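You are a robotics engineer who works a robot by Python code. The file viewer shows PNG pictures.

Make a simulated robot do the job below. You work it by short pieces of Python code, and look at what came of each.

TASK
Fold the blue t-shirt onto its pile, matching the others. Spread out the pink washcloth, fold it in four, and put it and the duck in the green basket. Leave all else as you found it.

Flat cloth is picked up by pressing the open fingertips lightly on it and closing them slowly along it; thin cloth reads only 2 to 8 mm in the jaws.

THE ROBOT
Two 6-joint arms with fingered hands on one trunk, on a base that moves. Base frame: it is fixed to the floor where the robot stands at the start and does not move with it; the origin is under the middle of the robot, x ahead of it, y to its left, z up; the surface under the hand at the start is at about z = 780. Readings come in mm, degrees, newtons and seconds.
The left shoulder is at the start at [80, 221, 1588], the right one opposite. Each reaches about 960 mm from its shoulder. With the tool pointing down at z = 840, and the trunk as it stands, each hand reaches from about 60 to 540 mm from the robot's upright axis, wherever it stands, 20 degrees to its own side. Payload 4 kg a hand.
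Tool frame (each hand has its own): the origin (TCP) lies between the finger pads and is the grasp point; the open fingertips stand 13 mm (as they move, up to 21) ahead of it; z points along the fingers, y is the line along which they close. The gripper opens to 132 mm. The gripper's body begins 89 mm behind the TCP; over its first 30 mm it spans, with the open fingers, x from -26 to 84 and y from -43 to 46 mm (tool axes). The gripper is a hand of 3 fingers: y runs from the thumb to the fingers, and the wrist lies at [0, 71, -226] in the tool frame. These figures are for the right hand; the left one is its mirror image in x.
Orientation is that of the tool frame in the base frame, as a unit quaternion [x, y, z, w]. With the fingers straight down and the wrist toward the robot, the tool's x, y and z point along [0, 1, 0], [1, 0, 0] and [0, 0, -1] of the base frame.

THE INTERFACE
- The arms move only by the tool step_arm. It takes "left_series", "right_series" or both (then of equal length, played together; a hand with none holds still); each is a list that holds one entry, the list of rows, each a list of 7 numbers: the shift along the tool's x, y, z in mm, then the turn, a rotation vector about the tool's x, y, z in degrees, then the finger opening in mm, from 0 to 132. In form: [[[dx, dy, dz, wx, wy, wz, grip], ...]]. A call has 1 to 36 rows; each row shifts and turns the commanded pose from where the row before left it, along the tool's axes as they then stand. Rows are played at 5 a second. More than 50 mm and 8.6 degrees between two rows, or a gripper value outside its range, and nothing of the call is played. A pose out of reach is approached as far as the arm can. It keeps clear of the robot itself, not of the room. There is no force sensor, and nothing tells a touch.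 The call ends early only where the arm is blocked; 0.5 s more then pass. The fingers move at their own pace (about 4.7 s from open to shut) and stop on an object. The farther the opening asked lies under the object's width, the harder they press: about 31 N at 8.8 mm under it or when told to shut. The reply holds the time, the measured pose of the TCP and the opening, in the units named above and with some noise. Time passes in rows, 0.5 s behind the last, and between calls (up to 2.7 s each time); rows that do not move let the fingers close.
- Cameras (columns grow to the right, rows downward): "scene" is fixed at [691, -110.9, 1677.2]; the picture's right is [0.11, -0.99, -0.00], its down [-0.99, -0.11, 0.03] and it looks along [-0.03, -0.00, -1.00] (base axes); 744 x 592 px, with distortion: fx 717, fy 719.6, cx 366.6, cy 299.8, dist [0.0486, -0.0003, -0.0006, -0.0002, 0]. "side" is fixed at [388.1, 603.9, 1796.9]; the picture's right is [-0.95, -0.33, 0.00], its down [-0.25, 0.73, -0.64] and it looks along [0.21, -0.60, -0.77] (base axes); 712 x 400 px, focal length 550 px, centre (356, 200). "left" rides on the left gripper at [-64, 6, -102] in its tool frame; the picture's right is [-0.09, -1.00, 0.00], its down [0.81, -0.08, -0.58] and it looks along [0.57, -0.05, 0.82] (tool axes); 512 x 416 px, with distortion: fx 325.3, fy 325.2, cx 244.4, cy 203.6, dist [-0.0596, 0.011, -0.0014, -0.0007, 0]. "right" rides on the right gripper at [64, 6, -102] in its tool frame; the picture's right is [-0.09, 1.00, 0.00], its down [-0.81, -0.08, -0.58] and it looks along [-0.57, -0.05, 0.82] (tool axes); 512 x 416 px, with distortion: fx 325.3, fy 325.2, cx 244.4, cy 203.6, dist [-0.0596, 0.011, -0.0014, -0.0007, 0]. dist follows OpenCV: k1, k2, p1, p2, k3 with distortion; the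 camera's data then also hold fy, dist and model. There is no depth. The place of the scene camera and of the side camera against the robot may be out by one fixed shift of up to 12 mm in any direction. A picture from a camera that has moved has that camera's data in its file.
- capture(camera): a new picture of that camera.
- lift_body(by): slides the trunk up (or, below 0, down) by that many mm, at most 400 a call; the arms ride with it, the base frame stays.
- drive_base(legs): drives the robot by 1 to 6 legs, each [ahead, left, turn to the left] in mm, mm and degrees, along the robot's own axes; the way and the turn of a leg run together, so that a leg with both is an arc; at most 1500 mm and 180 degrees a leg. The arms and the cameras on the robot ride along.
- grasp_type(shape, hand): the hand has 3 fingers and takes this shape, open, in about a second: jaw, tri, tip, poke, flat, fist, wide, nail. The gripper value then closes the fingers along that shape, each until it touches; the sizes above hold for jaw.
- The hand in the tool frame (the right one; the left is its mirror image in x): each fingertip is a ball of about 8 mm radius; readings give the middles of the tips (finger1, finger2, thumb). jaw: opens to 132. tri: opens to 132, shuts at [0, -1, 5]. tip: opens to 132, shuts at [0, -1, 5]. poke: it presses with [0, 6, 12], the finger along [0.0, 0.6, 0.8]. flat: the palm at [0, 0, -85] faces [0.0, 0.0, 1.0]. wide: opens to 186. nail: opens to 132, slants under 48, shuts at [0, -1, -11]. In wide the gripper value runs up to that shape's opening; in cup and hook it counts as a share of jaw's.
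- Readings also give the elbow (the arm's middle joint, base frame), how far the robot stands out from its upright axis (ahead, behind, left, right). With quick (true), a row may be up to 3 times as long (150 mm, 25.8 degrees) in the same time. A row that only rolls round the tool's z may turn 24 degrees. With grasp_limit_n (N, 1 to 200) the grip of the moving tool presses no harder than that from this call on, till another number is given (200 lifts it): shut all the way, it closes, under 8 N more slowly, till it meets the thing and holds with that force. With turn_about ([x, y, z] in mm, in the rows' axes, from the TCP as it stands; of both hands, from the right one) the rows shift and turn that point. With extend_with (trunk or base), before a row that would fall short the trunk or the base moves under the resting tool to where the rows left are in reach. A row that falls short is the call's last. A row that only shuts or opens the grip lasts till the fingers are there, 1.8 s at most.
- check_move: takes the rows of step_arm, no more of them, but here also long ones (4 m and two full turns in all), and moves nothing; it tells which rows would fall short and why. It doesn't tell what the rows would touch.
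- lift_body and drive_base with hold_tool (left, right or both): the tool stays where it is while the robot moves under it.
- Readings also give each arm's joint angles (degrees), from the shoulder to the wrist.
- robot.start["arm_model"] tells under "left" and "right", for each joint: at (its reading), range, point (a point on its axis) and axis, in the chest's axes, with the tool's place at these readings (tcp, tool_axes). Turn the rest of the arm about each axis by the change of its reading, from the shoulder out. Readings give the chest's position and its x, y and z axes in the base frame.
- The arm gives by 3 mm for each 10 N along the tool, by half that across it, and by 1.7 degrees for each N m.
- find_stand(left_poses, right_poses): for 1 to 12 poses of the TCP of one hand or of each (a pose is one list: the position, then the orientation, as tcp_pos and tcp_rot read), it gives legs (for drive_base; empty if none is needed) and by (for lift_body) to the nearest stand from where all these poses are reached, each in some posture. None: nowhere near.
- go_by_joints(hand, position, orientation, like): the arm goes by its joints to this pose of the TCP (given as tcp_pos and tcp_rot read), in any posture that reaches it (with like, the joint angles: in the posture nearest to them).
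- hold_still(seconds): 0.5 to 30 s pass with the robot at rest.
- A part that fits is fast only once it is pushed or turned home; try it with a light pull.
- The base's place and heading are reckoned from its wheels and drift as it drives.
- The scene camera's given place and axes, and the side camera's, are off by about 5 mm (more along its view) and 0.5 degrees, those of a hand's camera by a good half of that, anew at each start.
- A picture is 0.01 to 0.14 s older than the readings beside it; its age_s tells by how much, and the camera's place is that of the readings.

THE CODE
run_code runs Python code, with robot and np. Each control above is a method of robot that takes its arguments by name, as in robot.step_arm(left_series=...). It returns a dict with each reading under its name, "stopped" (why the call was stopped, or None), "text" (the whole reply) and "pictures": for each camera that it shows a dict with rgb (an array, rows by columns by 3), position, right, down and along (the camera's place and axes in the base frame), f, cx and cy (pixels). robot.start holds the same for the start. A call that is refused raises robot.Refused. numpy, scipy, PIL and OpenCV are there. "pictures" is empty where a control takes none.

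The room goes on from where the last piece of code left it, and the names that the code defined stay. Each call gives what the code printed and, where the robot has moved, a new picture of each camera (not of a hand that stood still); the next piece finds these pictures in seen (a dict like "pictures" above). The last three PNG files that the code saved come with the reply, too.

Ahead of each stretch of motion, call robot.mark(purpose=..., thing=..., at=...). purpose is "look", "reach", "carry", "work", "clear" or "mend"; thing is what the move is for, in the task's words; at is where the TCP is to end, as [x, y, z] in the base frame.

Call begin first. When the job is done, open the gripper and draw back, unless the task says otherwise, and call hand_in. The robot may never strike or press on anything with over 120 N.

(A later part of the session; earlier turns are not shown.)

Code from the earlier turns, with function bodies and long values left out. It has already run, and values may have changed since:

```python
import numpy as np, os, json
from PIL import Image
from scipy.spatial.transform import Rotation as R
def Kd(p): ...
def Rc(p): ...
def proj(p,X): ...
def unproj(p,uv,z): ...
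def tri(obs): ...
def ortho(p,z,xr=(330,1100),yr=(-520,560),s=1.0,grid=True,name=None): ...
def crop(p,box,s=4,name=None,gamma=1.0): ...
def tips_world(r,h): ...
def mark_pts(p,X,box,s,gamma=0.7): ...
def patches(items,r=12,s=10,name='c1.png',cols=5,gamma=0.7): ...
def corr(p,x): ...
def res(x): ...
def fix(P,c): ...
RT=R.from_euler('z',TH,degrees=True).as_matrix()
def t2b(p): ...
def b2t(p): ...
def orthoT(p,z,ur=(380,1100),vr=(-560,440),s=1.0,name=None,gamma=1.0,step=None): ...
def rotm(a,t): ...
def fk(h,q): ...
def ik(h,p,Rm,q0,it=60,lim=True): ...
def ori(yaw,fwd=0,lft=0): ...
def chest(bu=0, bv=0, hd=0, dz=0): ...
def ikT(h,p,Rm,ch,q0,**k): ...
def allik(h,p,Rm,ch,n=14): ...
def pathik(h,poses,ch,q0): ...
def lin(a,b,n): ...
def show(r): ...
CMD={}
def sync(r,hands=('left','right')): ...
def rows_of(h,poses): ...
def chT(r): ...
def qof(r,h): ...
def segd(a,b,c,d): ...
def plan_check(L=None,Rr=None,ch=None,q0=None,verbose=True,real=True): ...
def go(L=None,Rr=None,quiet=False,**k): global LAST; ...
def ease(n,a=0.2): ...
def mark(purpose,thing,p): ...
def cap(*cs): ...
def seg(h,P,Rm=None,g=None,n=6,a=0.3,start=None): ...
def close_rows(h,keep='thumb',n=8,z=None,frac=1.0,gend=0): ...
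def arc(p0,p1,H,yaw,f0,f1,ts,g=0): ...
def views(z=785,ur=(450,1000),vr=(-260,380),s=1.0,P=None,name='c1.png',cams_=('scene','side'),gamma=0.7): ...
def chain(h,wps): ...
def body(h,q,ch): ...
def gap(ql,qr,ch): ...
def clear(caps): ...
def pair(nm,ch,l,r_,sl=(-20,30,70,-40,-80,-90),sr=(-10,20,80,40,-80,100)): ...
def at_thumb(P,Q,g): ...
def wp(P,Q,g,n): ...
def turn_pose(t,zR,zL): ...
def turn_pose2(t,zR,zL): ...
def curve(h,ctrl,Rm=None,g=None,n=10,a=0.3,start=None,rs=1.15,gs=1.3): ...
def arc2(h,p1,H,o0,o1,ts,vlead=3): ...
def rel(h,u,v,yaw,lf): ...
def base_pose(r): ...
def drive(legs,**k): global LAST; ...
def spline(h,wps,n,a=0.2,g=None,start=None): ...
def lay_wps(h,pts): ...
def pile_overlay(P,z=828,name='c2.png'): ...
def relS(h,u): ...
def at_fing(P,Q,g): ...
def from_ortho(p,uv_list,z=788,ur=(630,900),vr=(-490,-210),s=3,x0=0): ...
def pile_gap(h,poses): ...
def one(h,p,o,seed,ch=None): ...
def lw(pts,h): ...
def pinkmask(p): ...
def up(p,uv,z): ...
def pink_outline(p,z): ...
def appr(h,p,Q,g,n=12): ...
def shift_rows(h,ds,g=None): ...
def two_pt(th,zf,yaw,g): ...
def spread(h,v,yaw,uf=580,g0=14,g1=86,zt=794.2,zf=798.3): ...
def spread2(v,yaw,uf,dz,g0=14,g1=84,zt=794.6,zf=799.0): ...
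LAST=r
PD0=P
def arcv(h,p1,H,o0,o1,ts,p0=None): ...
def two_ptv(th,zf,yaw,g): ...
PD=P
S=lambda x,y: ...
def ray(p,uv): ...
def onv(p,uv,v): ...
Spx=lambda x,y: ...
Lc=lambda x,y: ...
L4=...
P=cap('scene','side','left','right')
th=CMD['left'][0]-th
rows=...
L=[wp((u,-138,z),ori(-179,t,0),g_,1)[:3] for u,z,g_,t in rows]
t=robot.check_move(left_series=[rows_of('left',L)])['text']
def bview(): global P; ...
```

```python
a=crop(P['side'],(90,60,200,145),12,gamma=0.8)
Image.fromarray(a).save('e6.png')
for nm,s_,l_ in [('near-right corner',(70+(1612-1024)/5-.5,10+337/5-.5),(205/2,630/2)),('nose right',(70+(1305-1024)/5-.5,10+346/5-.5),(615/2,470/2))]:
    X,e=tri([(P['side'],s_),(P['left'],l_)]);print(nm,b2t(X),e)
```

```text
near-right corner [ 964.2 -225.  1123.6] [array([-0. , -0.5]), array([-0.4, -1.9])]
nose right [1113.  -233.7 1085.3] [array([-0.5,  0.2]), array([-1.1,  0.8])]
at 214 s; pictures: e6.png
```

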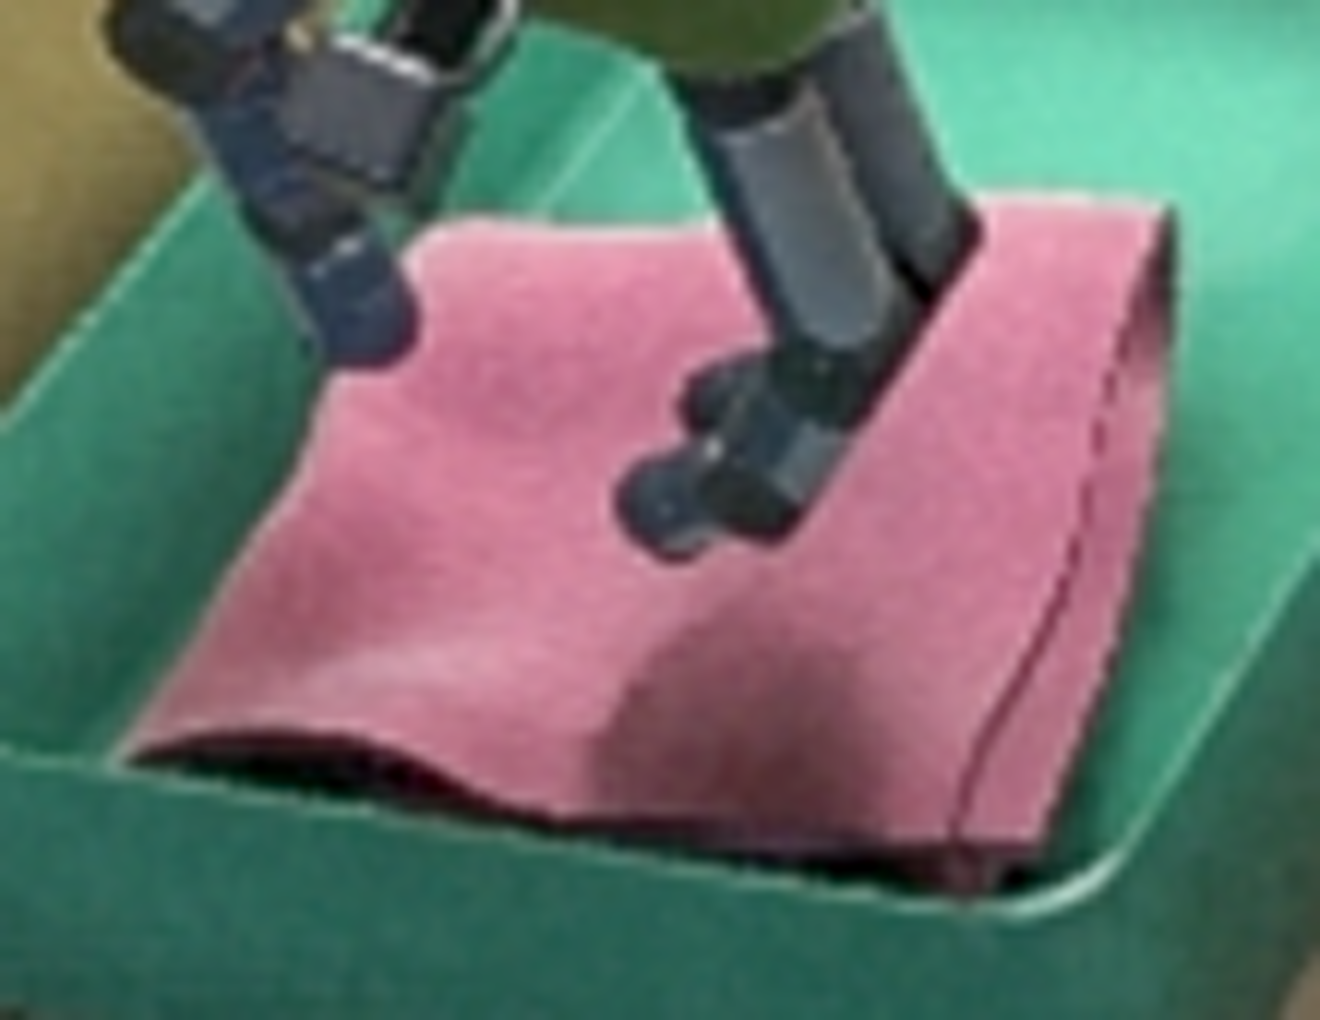

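```python
Image.fromarray(crop(P['right'],(0,0,512,416),2.5,gamma=1.0)).save('e7.png')
print(proj(P['right'],np.array([t2b(x) for x in [(964,-225,1123),(964,-225,1085),(1030,-220,1095),(1095,-210,1100)]])))
```

```text
[[568.5 -29.1]
 [538.  -65.3]
 [490.5  37.4]
 [463.1  99.5]]
at 214 s; pictures: e7.png
```

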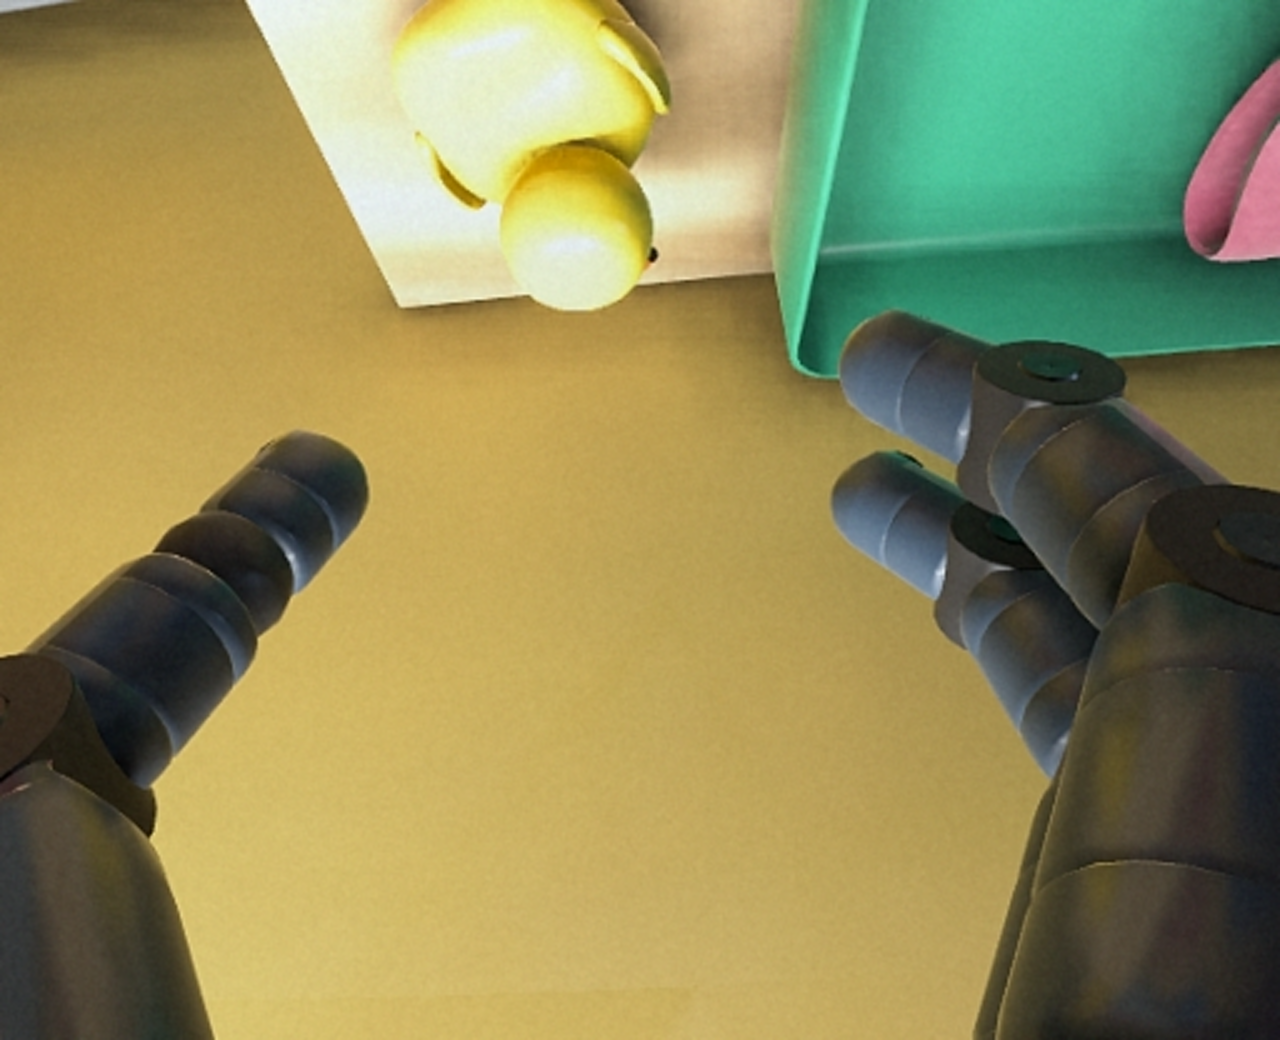

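```python
X,e=tri([(PD['side'],(197.3,12.75)),(PD['right'],(229.9,90.7))]);HD=b2t(X);print('head',HD,e)
print('radius',np.linalg.norm(X-PD['side']['position'])*np.arccos(ray(PD['side'],[(187.1,12.75)])[0]@ray(PD['side'],[(207.5,12.75)])[0])/2, np.linalg.norm(X-PD['right']['position'])*np.arccos(ray(PD['right'],[(199.6,90.7)])[0]@ray(PD['right'],[(260.3,90.7)])[0])/2)
X,e=tri([(PD['side'],(170+325/16-.5,260/16-.5)),(PD['right'],(80+905/5-.5,510/5-.5))]);print('eye',b2t(X),e)
for z in (1105,1112):print('wings',up(PD['right'],(80+870/5,130/5),z),up(PD['right'],(80+490/5,350/5),z))
def camat(h,p,Q,like):
    q=dict(like);c=CMD[h];r=LAST
    Qc=R.from_quat(r[h+'_tcp_rot']).as_matrix();pc=np.array(r[h+'_tcp_pos'])
    Qn=RT@Q;M=Qn@Qc.T
    q['position']=t2b(p)+M@(np.array(like['position'])-pc)
    for k in('right','down','along'):q[k]=M@np.array(like[k])
    return q
def orih(yaw,tilt,head):
    return ori(yaw,tilt*np.cos(np.radians(head)),tilt*np.sin(np.radians(head)))
pts=np.array([t2b(x) for x in [(964,-225,1123),(950,-228,1085),(1000,-225,1085),HD]])
for yaw,tilt,head,back in [(110,30,10,70),(110,22,5,90),(115,20,0,100),(115,15,0,110),(120,20,0,90),(110,12,0,110)]:
    Q=orih(yaw,tilt,head);p=HD-Q[:,2]*back
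    q,e=ikT('right',p,Q,chT(LAST),qof(LAST,'right'))
    print(yaw,tilt,head,back,p.round(),np.round(q),round(e,1),proj(camat('right',p,Q,P['right']),pts).round().tolist())
```

```text
head [1024.7 -424.3 1133.5] [array([0.1, 0.1]), array([0. , 0.3])]
radius 21.39364384893383 21.693426697991125
eye [1032.1 -403.  1138.6] [array([-0.1, -0.2]), array([ 0. , -0.6])]
wings [ 995.9 -403.7 1105. ] [1026.6 -464.  1105. ]
wings [ 990.8 -403.9 1112. ] [1020.4 -462.  1112. ]
110 30 10 70 [ 990. -430. 1194.] [  -4.   51.   66.  -36.  -77. -100.] 0.0 [[618.0, 110.0], [614.0, 40.0], [532.0, 100.0], [244.0, 120.0]]
110 22 5 90 [ 991. -427. 1217.] [  -5.   59.   56.  -39.  -83. -104.] 0.0 [[590.0, 102.0], [579.0, 44.0], [513.0, 105.0], [244.0, 108.0]]
115 20 0 100 [ 991. -424. 1227.] [  -5.   60.   56.  -39.  -82. -109.] 0.0 [[566.0, 128.0], [558.0, 75.0], [497.0, 128.0], [244.0, 102.0]]
115 15 0 110 [ 996. -424. 1240.] [  -5.   67.   45.  -39.  -82. -110.] 0.0 [[549.0, 118.0], [537.0, 72.0], [484.0, 125.0], [244.0, 97.0]]
120 20 0 90 [ 994. -424. 1218.] [  -5.   59.   56.  -38.  -78. -113.] 0.0 [[560.0, 160.0], [556.0, 107.0], [491.0, 153.0], [244.0, 108.0]]
110 12 0 110 [1002. -424. 1241.] [  -5.   76.   28.  -40.  -82. -102.] 0.0 [[559.0, 90.0], [541.0, 45.0], [492.0, 106.0], [244.0, 97.0]]
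at 214 s; pictures: none, as the robot has not moved
```

```python
for yaw,tilt,head,back in [(135,28,40,60),(135,28,40,90),(135,25,30,80),(140,25,40,80),(130,25,30,90),(135,20,30,90),(135,28,40,0),(135,25,30,0)]:
    Q=orih(yaw,tilt,head);p=HD-Q[:,2]*back
    q,e=ikT('right',p,Q,chT(LAST),qof(LAST,'right'));cm=camat('right',p,Q,P['right'])
    print(yaw,tilt,head,back,p.round(),np.round(q),round(e,1),b2t(cm['position']).round(),proj(cm,pts).round().tolist())
for p,o in [((1020,-300,1140),(110,28,15)),((1000,-300,1140),(110,25,15)),((1000,-300,1210),(110,25,15))]:
    Q=orih(*o);q,e=ikT('right',p,Q,chT(LAST),qof(LAST,'right'));cm=camat('right',p,Q,P['right'])
    print(p,o,np.round(q),round(e,1),b2t(cm['position']).round(),proj(cm,pts).round().tolist())
```

```text
135 28 40 60 [1003. -442. 1186.] [   3.   54.   60.  -12.  -65. -128.] 0.1 [ 922. -509. 1246.] [[489.0, 186.0], [491.0, 137.0], [431.0, 165.0], [244.0, 127.0]]
135 28 40 90 [ 992. -451. 1213.] [   4.   54.   65.  -11.  -70. -130.] 0.1 [ 912. -518. 1272.] [[468.0, 168.0], [470.0, 123.0], [417.0, 150.0], [244.0, 108.0]]
135 25 30 80 [ 995. -441. 1206.] [   1.   53.   64.  -18.  -69. -128.] 0.0 [ 914. -501. 1271.] [[487.0, 191.0], [490.0, 145.0], [432.0, 171.0], [244.0, 113.0]]
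140 25 40 80 [ 999. -446. 1206.] [   3.   55.   61.  -11.  -67. -134.] 0.0 [ 924. -515. 1271.] [[461.0, 195.0], [464.0, 151.0], [410.0, 175.0], [244.0, 113.0]]
130 25 30 90 [ 992. -443. 1215.] [   1.   54.   64.  -20.  -73. -124.] 0.0 [ 907. -498. 1280.] [[495.0, 166.0], [495.0, 119.0], [439.0, 151.0], [244.0, 108.0]]
135 20 30 90 [ 998. -440. 1218.] [   0.   58.   58.  -20.  -72. -130.] 0.1 [ 921. -496. 1292.] [[480.0, 189.0], [480.0, 145.0], [426.0, 174.0], [244.0, 108.0]]
135 28 40 0 [1025. -424. 1133.] [   2.   56.   46.  -15.  -55. -123.] 0.0 [ 944. -491. 1193.] [[545.0, 237.0], [547.0, 175.0], [468.0, 203.0], [243.0, 189.0]]
135 25 30 0 [1025. -424. 1133.] [  -0.   56.   47.  -22.  -55. -121.] 0.0 [ 943. -484. 1198.] [[564.0, 263.0], [567.0, 199.0], [482.0, 226.0], [243.0, 189.0]]
(1020, -300, 1140) (110, 28, 15) [-14.  62.  35. -42. -70. -81.] 0.0 [ 919. -326. 1199.] [[522.0, 85.0], [508.0, -31.0], [414.0, 83.0], [-131.0, 131.0]]
(1000, -300, 1140) (110, 25, 15) [-14.  59.  42. -41. -76. -86.] 0.0 [ 902. -326. 1205.] [[467.0, 126.0], [455.0, 27.0], [385.0, 118.0], [-91.0, 164.0]]
(1000, -300, 1210) (110, 25, 15) [-14.  62.  47. -40. -82. -91.] 0.0 [ 902. -326. 1275.] [[415.0, 17.0], [407.0, -53.0], [360.0, 36.0], [-17.0, 48.0]]
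at 214 s; pictures: none, as the robot has not moved
```

```python
QD=orih(132,34,38);p=HD-QD[:,2]*85
cm=camat('right',p,QD,P['right']);print(p,proj(cm,pts).round().tolist())
Rr=seg('right',p,QD,66,n=8,a=0.3)
q=plan_check(Rr=Rr,real=False)
t=robot.check_move(right_series=[rows_of('right',Rr)])['text'];print(t)
assert t.startswith('every row')
mark('reach','duck',HD)
go(Rr=Rr)
P=cap('scene','side','left','right')
crop(P['right'],(150,0,512,260),4,'e7.png',gamma=1.0);
```

```text
[ 987.2 -453.6 1203.9] [[480.0, 154.0], [485.0, 106.0], [428.0, 133.0], [244.0, 110.0]]
right n 8 ikerr 0.1 qmin [  -7.    48.5   70.7  -42.9  -96.6 -124.9] qmax [  5.   53.4  75.   -9.3 -67.8 -89.8] dq 7 {'shelf': 92, 'box': 680, 'table': 419} step 12.1 7.3
arm-arm 130 at row 0
every row is in reach
right fingertips at the last pose, as now bent (base frame): [[997.0, -316.0, 1191.0], [1010.0, -301.0, 1204.0], [1067.0, -367.0, 1202.0]]
t 216.4 stopped None chest z 1471.9
  right T [ 988.1 -453.3 1202.9] err [ 0.9  0.3 -1. ] rot [ 0.2 -0.  -0. ] w 65.8 [[11.6, 40.4, 4.9], [-11.7, 41.0, 5.3], [-0.1, -42.1, 3.9]] q [   4.9   48.4   71.8   -9.4  -68.3 -124.8]
at 216 s; pictures: scene, right, side, e7.png
```

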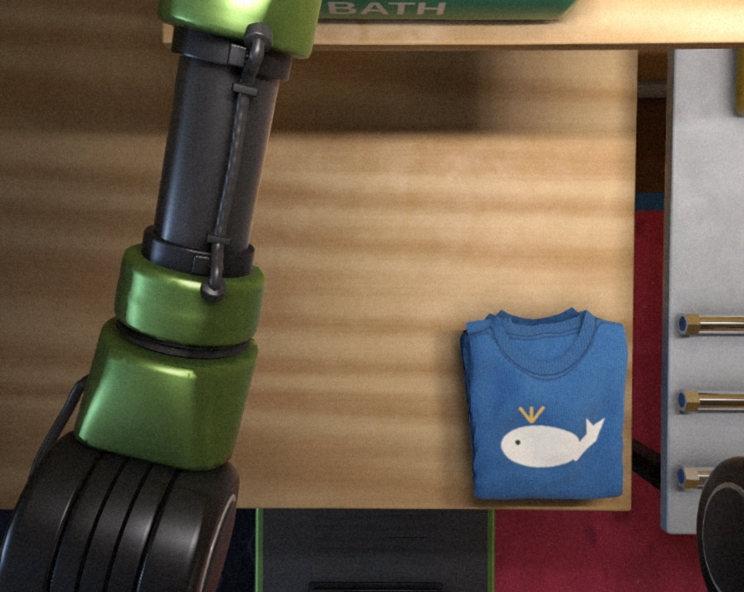

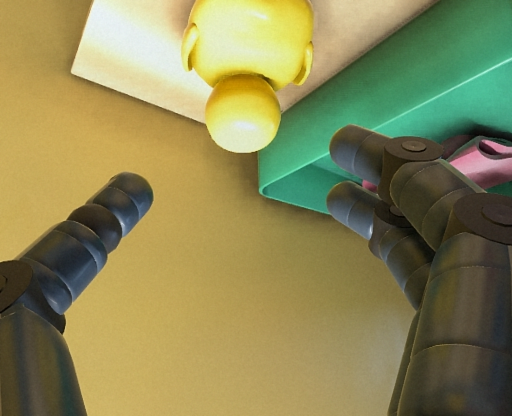

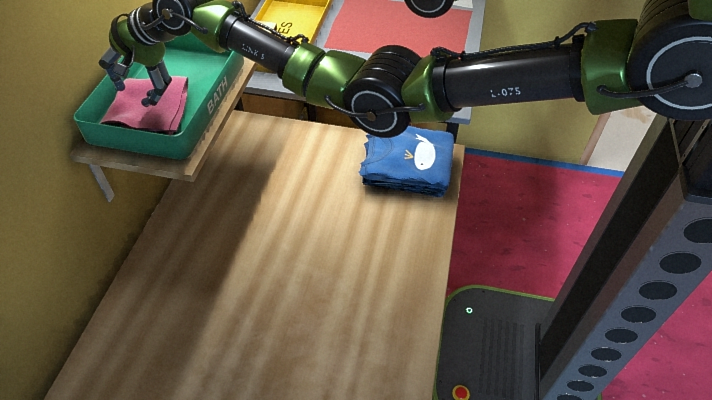

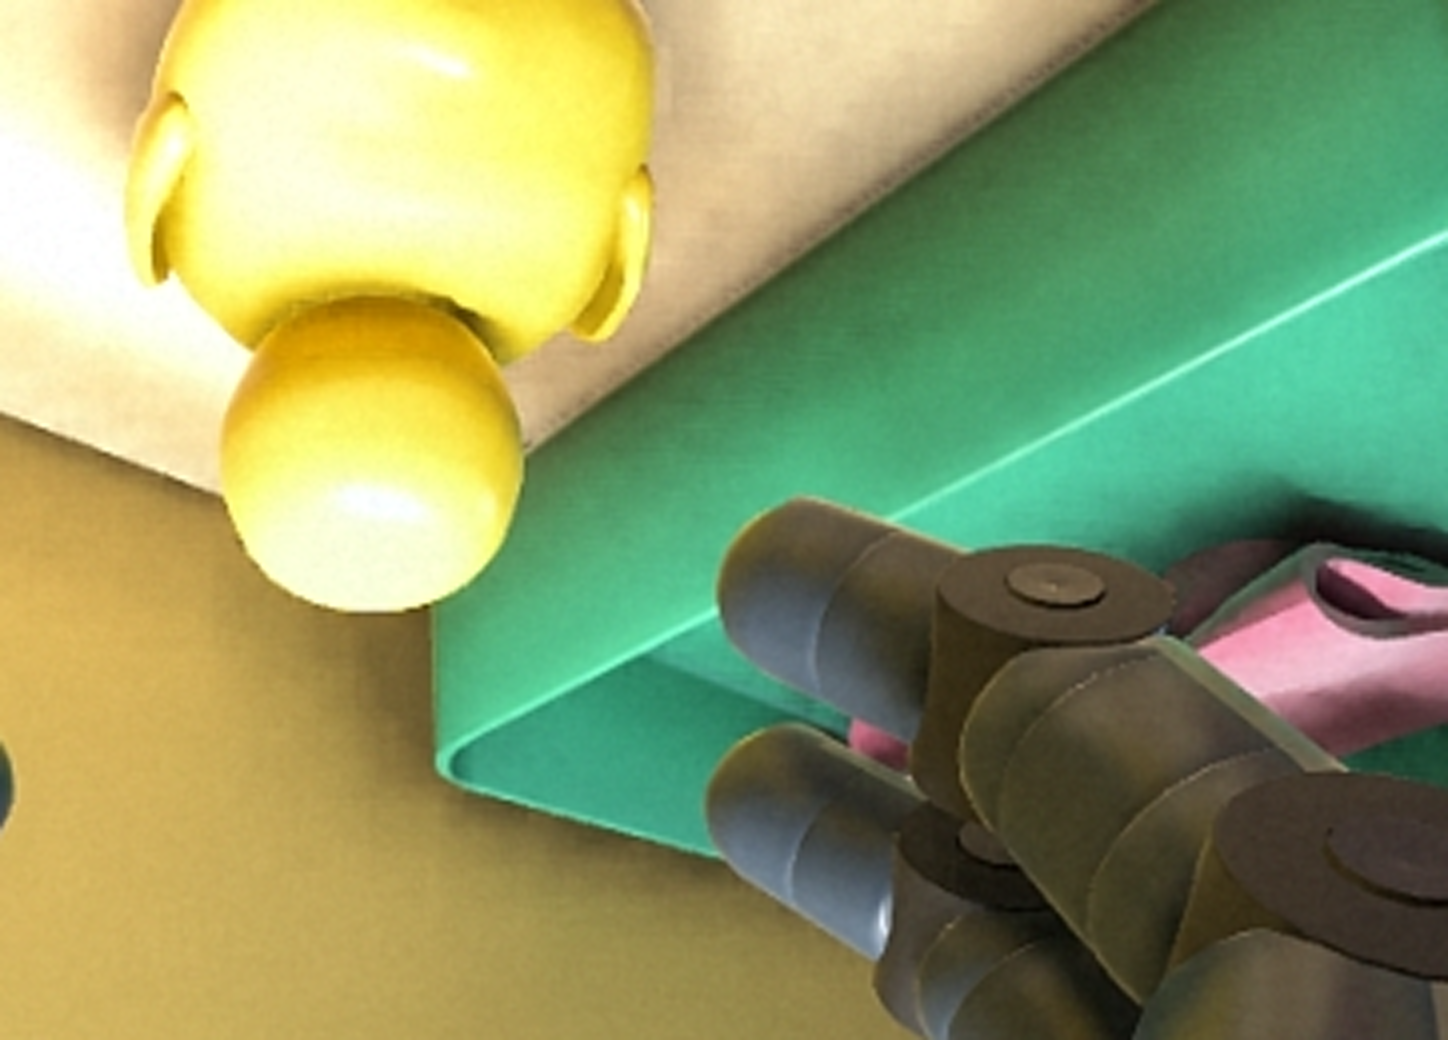

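```python
Ps=[cap('right')['right'] for i in range(4)]
pp=dict(Ps[0]);pp['rgb']=np.mean([x['rgb'].astype(float) for x in Ps],0).astype(np.uint8)
a=crop(pp,(402,95,512,205),10,gamma=0.6)[::-1,::-1]
Image.fromarray(np.ascontiguousarray(a)).save('e8.png')
X,e=tri([(P['side'],(70+(1612-1024)/5-.5,10+337/5-.5)),(P['right'],(150+1310/4-.5,575/4-.5))]);print(b2t(X),e)
for px in [(1290,485),(1380,515),(1440,540),(1200,545),(1165,590)]: print(px,up(P['right'],(150+px[0]/4,px[1]/4),1083),onv(P['right'],(150+px[0]/4,px[1]/4),-222))
```

```text
[ 965.6 -229.9 1116.9] [array([1.1, 0.6]), array([-2.1,  2.4])]
(1290, 485) [ 966.7 -207.6 1083. ] [ 963.6 -222.  1090.7]
(1380, 515) [ 957.9 -175.9 1083. ] [ 950.1 -222.  1105.5]
(1440, 540) [ 952.2 -150.3 1083. ] [ 942.1 -222.  1115.5]
(1200, 545) [ 990.6 -197.7 1083. ] [ 983.8 -222.  1095.7]
(1165, 590) [1005.7 -182.1 1083. ] [ 993.2 -222.  1102.8]
at 216 s; pictures: e8.png
```

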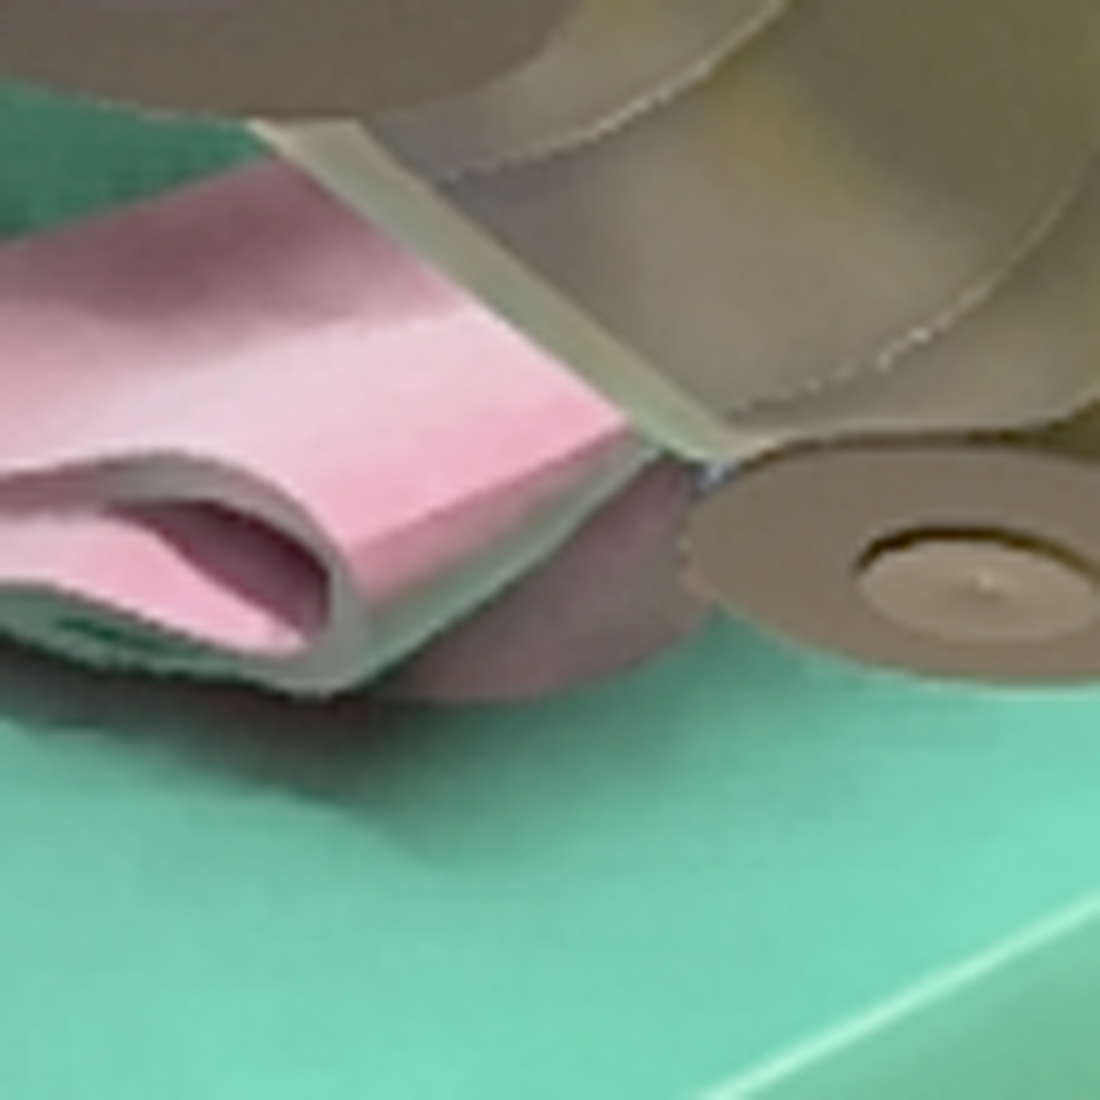

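```python
def oriE(yaw,kap,tau):
    """closing heading yaw; kap: thumb lower; tau: lean about the closing axis (fingers toward tool -x for the right hand at yaw 90 = +u)"""
    return ori(yaw,0,0)@R.from_euler('x',-kap,degrees=True).as_matrix()@R.from_euler('y',-tau,degrees=True).as_matrix()
print(oriE(90,20,25).round(2))
c0=chT(LAST)
for dv in (0,100,170):
  for dz in (0,-70,-140):
    ch=(c0[0]+[0,dv,dz],c0[1]);out=[]
    for yaw in (85,100):
        for tau in range(12,45):
            q,e=ikT('right',(1036,-203,1103),oriE(yaw,20,tau),ch,(-10,65,35,-35,-70,-70))
            if e<0.5 and q[2]>15: out.append((yaw,tau,np.round(q).astype(int).tolist()));break
    print(dv,dz,out)
Image.fromarray(np.hstack([orthoT(x,1100,(920,1120),(-280,-140),5,None,0.8) for x in (P['side'],P['left'],PD0['right'])])).save('e9.png')
```

```text
[[-0.9  0.   0.4]
 [ 0.1  0.9  0.3]
 [-0.4  0.3 -0.8]]
0 0 [(100, 42, [-17, 67, 16, -34, -57, -49])]
0 -70 [(85, 41, [-20, 73, 16, -37, -73, -38]), (100, 37, [-17, 71, 22, -29, -68, -59])]
0 -140 [(85, 38, [-19, 78, 19, -34, -80, -45]), (100, 34, [-16, 80, 17, -27, -73, -64])]
100 0 [(85, 36, [-11, 66, 21, -33, -69, -48]), (100, 34, [-8, 66, 21, -25, -62, -67])]
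100 -70 [(85, 31, [-11, 72, 22, -29, -77, -56]), (100, 30, [-8, 72, 23, -23, -71, -74])]
100 -140 [(85, 29, [-10, 78, 21, -28, -83, -60]), (100, 28, [-8, 79, 21, -22, -77, -77])]
170 0 [(85, 32, [-5, 67, 21, -29, -69, -57]), (100, 31, [-3, 69, 16, -22, -59, -75])]
170 -70 [(85, 28, [-5, 72, 23, -26, -78, -64]), (100, 28, [-3, 72, 23, -20, -71, -81])]
170 -140 [(85, 26, [-5, 79, 20, -25, -83, -68]), (100, 26, [-3, 80, 19, -19, -76, -83])]
at 216 s; pictures: none, as the robot has not moved
```

```python
X,e=tri([(PD['right'],(80+402/5-.5,613/5-.5)),(P['right'],(71.3,72))]);print('shelf corner',b2t(X),e)
X,e=tri([(PD['right'],(229.9,90.7)),(P['right'],(150+372/4-.5,452/4-.5))]);print('head',b2t(X),e)
BK=dict(u0=899,u1=1107,v0=-356,v1=-50,z1=1138,z0=1083)
def handpts(h,g):
    sx=1 if h=='right' else -1;o=[]
    for x in (50,67,84):
        for y in (-10,22):
            for z in (-119,-104,-89): o.append(((sx*x,y,z),0,'cam'))
    for a in np.arange(0,360,30):
        for z in (-92,-120,-160): o.append(((0,0,z),46,'body'))
    for s,xs in((1,(12,-12)),(-1,(0,))):
        for x in xs:
            o+=[((x,s*(8.5+g/2),5),8,'tip'),((x,s*(32+g/3),-14),11,'mid'),((x,s*(48+g/5),-38),14,'knuckle')]
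    return o
def basket_gap(h,poses,dv=0,du=0):
    b=BK;W=[((b['u0'],b['v0'],1080),(b['u0']+4,b['v1'],b['z1'])),((b['u1']-4,b['v0'],1080),(b['u1'],b['v1'],b['z1'])),((b['u0'],b['v0'],1080),(b['u1'],b['v0']+4,b['z1'])),((b['u0'],b['v1']-4,1080),(b['u1'],b['v1'],b['z1'])),((1112,-900,0),(1200,500,2000))]
    m={}
    for p,Q,g in poses:
        for t,rad,nm in handpts(h,max(g,6)):
            X=p+Q@np.array(t,float)-[du,dv,0]
            d=min(np.linalg.norm(np.maximum(0,np.maximum(np.array(lo)-X,X-np.array(hi)))) for lo,hi in W)-rad
            m[nm]=min(m.get(nm,1e3),d)
            if nm!='tip': m['floor']=min(m.get('floor',1e3),X[2]-rad-b['z0'])
    return {k:round(v) for k,v in m.items()}
ch=(c0[0]+[0,200,0],c0[1])
for u in (1034,1042):
  for yaw in (95,105):
    for tau in (28,30,32):
        Q=oriE(yaw,24,tau);p=np.array((u,-203,1104.));q,e=ikT('right',p,Q,ch,(-5,65,30,-25,-60,-75))
        print(u,yaw,tau,np.round(q),round(e,1),basket_gap('right',[(p,Q,36),(p+[0,12,4],Q,8)]))
ch_=ch
for o in [(132,34,38),(125,32,20),(115,32,10)]:
    q,e=ikT('right',HD,orih(*o),ch,qof(LAST,'right'));print('duck',o,np.round(q),round(e,1))
```

```text
shelf corner [1118.  -508.9 1077.9] [array([0. , 0.8]), array([ 0.5, -1.1])]
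head [1025.5 -424.4 1133.5] [array([0.1, 1.1]), array([ 0.6, -1.2])]
1034 95 28 [  0.  74.   7. -19. -59. -74.] 8.5 {'cam': 15, 'floor': 3, 'body': 53, 'tip': 49, 'mid': 56, 'knuckle': 67}
1034 95 30 [  0.  70.  15. -19. -61. -73.] 0.0 {'cam': 11, 'floor': 3, 'body': 50, 'tip': 49, 'mid': 57, 'knuckle': 68}
1034 95 32 [  0.  64.  27. -18. -65. -74.] 0.0 {'cam': 8, 'floor': 3, 'body': 46, 'tip': 49, 'mid': 57, 'knuckle': 70}
1034 105 28 [  2.  76.   4. -13. -54. -86.] 13.7 {'cam': 21, 'floor': 3, 'body': 60, 'tip': 51, 'mid': 53, 'knuckle': 56}
1034 105 30 [  2.  75.   6. -14. -53. -85.] 8.2 {'cam': 18, 'floor': 3, 'body': 57, 'tip': 51, 'mid': 53, 'knuckle': 57}
1034 105 32 [  2.  71.  13. -13. -55. -85.] 0.1 {'cam': 15, 'floor': 3, 'body': 53, 'tip': 51, 'mid': 54, 'knuckle': 58}
1042 95 28 [  0.  77.   2. -19. -56. -73.] 14.8 {'cam': 21, 'floor': 3, 'body': 61, 'tip': 41, 'mid': 48, 'knuckle': 59}
1042 95 30 [  0.  75.   4. -19. -55. -71.] 9.2 {'cam': 18, 'floor': 3, 'body': 57, 'tip': 41, 'mid': 49, 'knuckle': 60}
1042 95 32 [  0.  70.  14. -19. -59. -71.] 2.4 {'cam': 16, 'floor': 3, 'body': 53, 'tip': 41, 'mid': 49, 'knuckle': 62}
1042 105 28 [  2.  77.   2. -13. -53. -86.] 20.9 {'cam': 28, 'floor': 3, 'body': 56, 'tip': 43, 'mid': 45, 'knuckle': 48}
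1042 105 30 [  2.  76.   2. -14. -51. -85.] 14.8 {'cam': 25, 'floor': 3, 'body': 59, 'tip': 43, 'mid': 45, 'knuckle': 49}
1042 105 32 [  2.  74.   7. -14. -52. -84.] 10.5 {'cam': 22, 'floor': 3, 'body': 60, 'tip': 43, 'mid': 46, 'knuckle': 50}
duck (132, 34, 38) [  19.   63.   30.    4.  -41. -140.] 0.0
duck (125, 32, 20) [  16.   57.   42.  -15.  -45. -123.] 0.0
duck (115, 32, 10) [  13.   57.   43.  -28.  -50. -108.] 0.0
at 216 s; pictures: none, as the robot has not moved
```

View /workdir/runs/start0/e9.png

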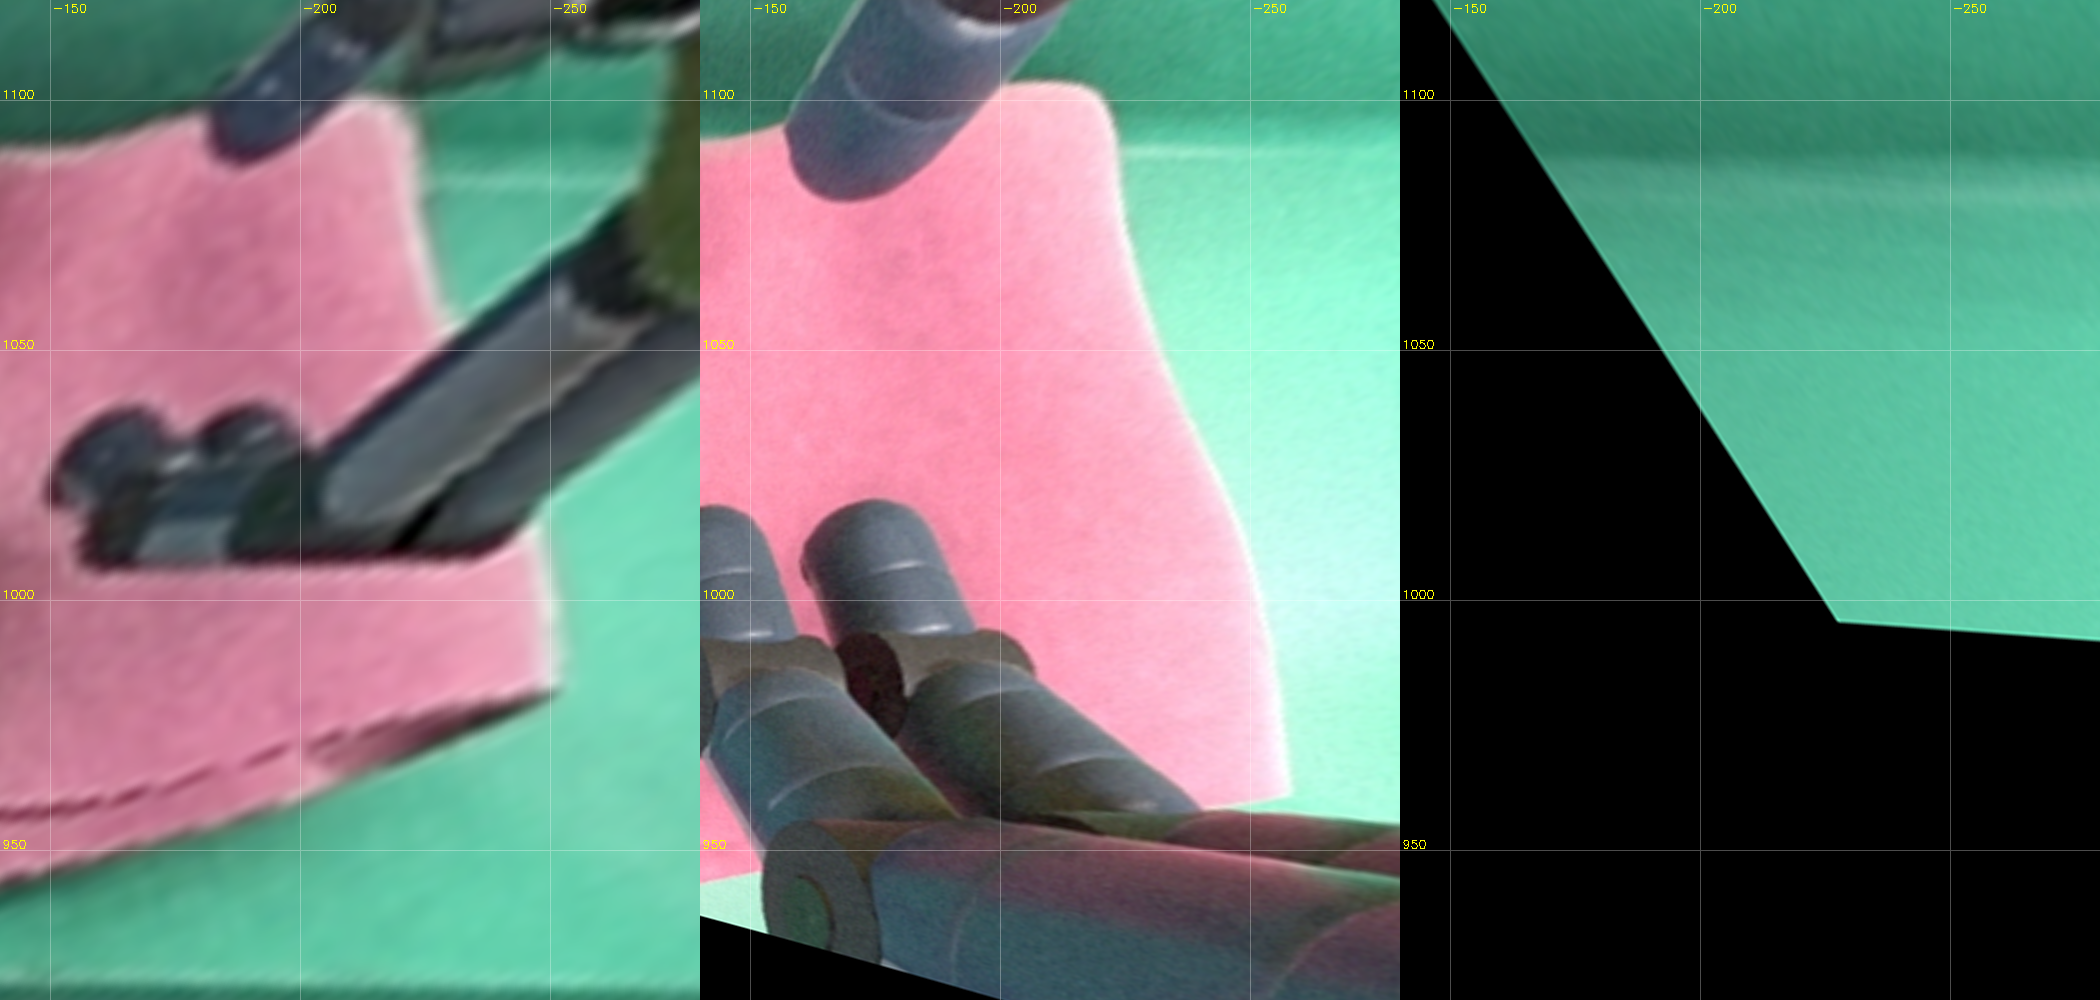

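```python
n=13
L=curve('left',[(1000,-138,1225),(880,-110,1250),(700,-70,1235)],ori(-170,12,0),None,n=n,a=0.3)
QV=oriE(105,14,17)
Rr=seg('right',(958,-472,1200),QV,40,n=n,a=0.3)
q=plan_check(L,Rr,real=False);print(basket_gap('left',L),basket_gap('right',Rr),basket_gap('right',[(Rr[-1][0]+[0,d,0],QV,40) for d in range(0,200,10)]))
print('duck gap',min(np.linalg.norm(Rr[-1][0]+[0,d,0]+QV@np.array(t)-HD)-rad-22 for d in range(0,200,10) for t,rad,_ in handpts('right',40)))
cm=camat('right',Rr[-1][0]+[0,190,0],QV,P['right']);print(b2t(cm['position']),proj(cm,pts).round().tolist())
t=robot.check_move(left_series=[rows_of('left',L)],right_series=[rows_of('right',Rr)])['text'];print(t)
assert t.startswith('every row')
mark('mend','pink washcloth',(1036,-203,1104))
go(L,Rr)
```

```text
left n 13 ikerr 0.0 qmin [ -15.3   25.5   46.9  -18.9 -104.1 -167.1] qmax [ -13.4   56.6  128.9  -15.8  -44.7 -159.5] dq 11 {'shelf': -6, 'box': 331, 'table': 317} step 40.1 1.6
right n 13 ikerr 0.1 qmin [   4.1   48.9   54.2  -20.4  -91.9 -124.6] qmax [   4.9   60.4   70.7   -9.6  -68.3 -106. ] dq 3 {'shelf': 93, 'box': 764, 'table': 421} step 3.8 3.7
arm-arm 227 at row 2
{'cam': 90, 'floor': 57, 'body': 75, 'tip': 49, 'mid': 41, 'knuckle': 36} {'cam': 179, 'floor': 108, 'body': 119, 'tip': 81, 'mid': 85, 'knuckle': 88} {'cam': 124, 'floor': 108, 'body': 101, 'tip': 42, 'mid': 53, 'knuckle': 70}
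duck gap 50.29608249486269
[ 873.4 -318.  1277.6] [[300.0, 93.0], [279.0, 40.0], [266.0, 109.0], [-60.0, 207.0]]
every row is in reach
left fingertips at the last pose, as now bent (base frame): [[677.0, 15.0, 1224.0], [683.0, -8.0, 1225.0], [729.0, 18.0, 1236.0]]
right fingertips at the last pose, as now bent (base frame): [[981.0, -326.0, 1201.0], [1003.0, -319.0, 1208.0], [1022.0, -397.0, 1185.0]]
t 219.3 stopped None chest z 1471.9
  left T [ 699.8  -69.1 1235.2] err [-0.2  0.9  0.2] rot [0.1 0.1 0.1] w 34.6 [[-12.6, 25.7, 4.4], [12.1, 25.6, 5.0], [-0.1, -27.1, 3.7]] q [ -15.3   25.4  129.5  -19.  -104.5 -167.3]
  right T [ 958.5 -472.  1199.1] err [ 0.5 -0.  -0.9] rot [ 0.2 -0.2 -0. ] w 41.3 [[12.3, 27.6, 5.2], [-11.9, 28.0, 5.4], [-0.3, -29.0, 3.6]] q [   4.2   59.8   55.6  -20.3  -92.4 -106.1]
at 219 s; pictures: scene, right, left, side
```

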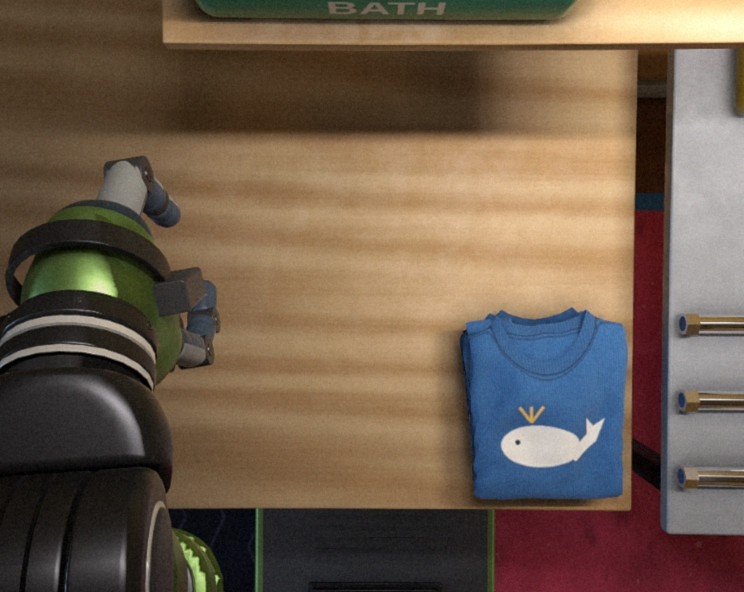

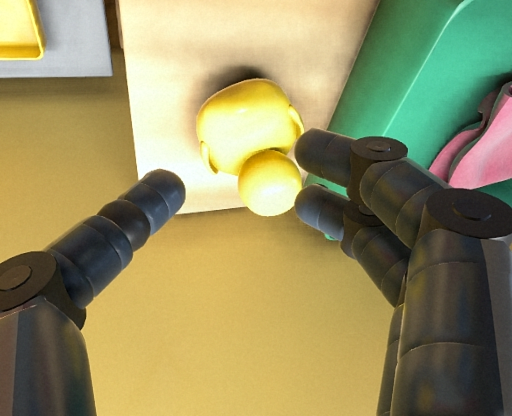

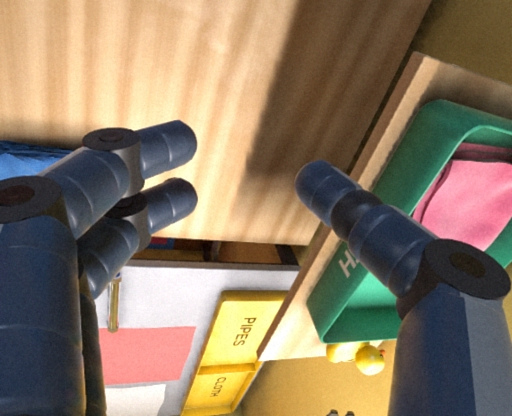

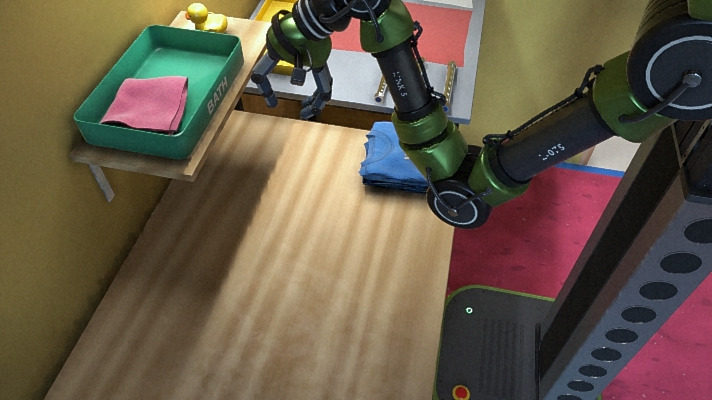

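```python
def avg(c,n=4):
    Ps=[cap(c)[c] for i in range(n)];pp=dict(Ps[0]);pp['rgb']=np.mean([x['rgb'].astype(float) for x in Ps],0).astype(np.uint8);return pp
PR2=avg('right');PL2=avg('left');PS2=avg('side')
a=np.ascontiguousarray(crop(PR2,(402,70,512,200),8,gamma=0.6)[::-1,::-1])
b=crop(PL2,(402,130,512,260),8,gamma=0.7)
Image.fromarray(np.hstack([a,b])).save('e8.png')
crop(PS2,(90,60,200,145),12,'e6.png',gamma=0.8);
```

```text
at 219 s; pictures: e8.png, e6.png
```

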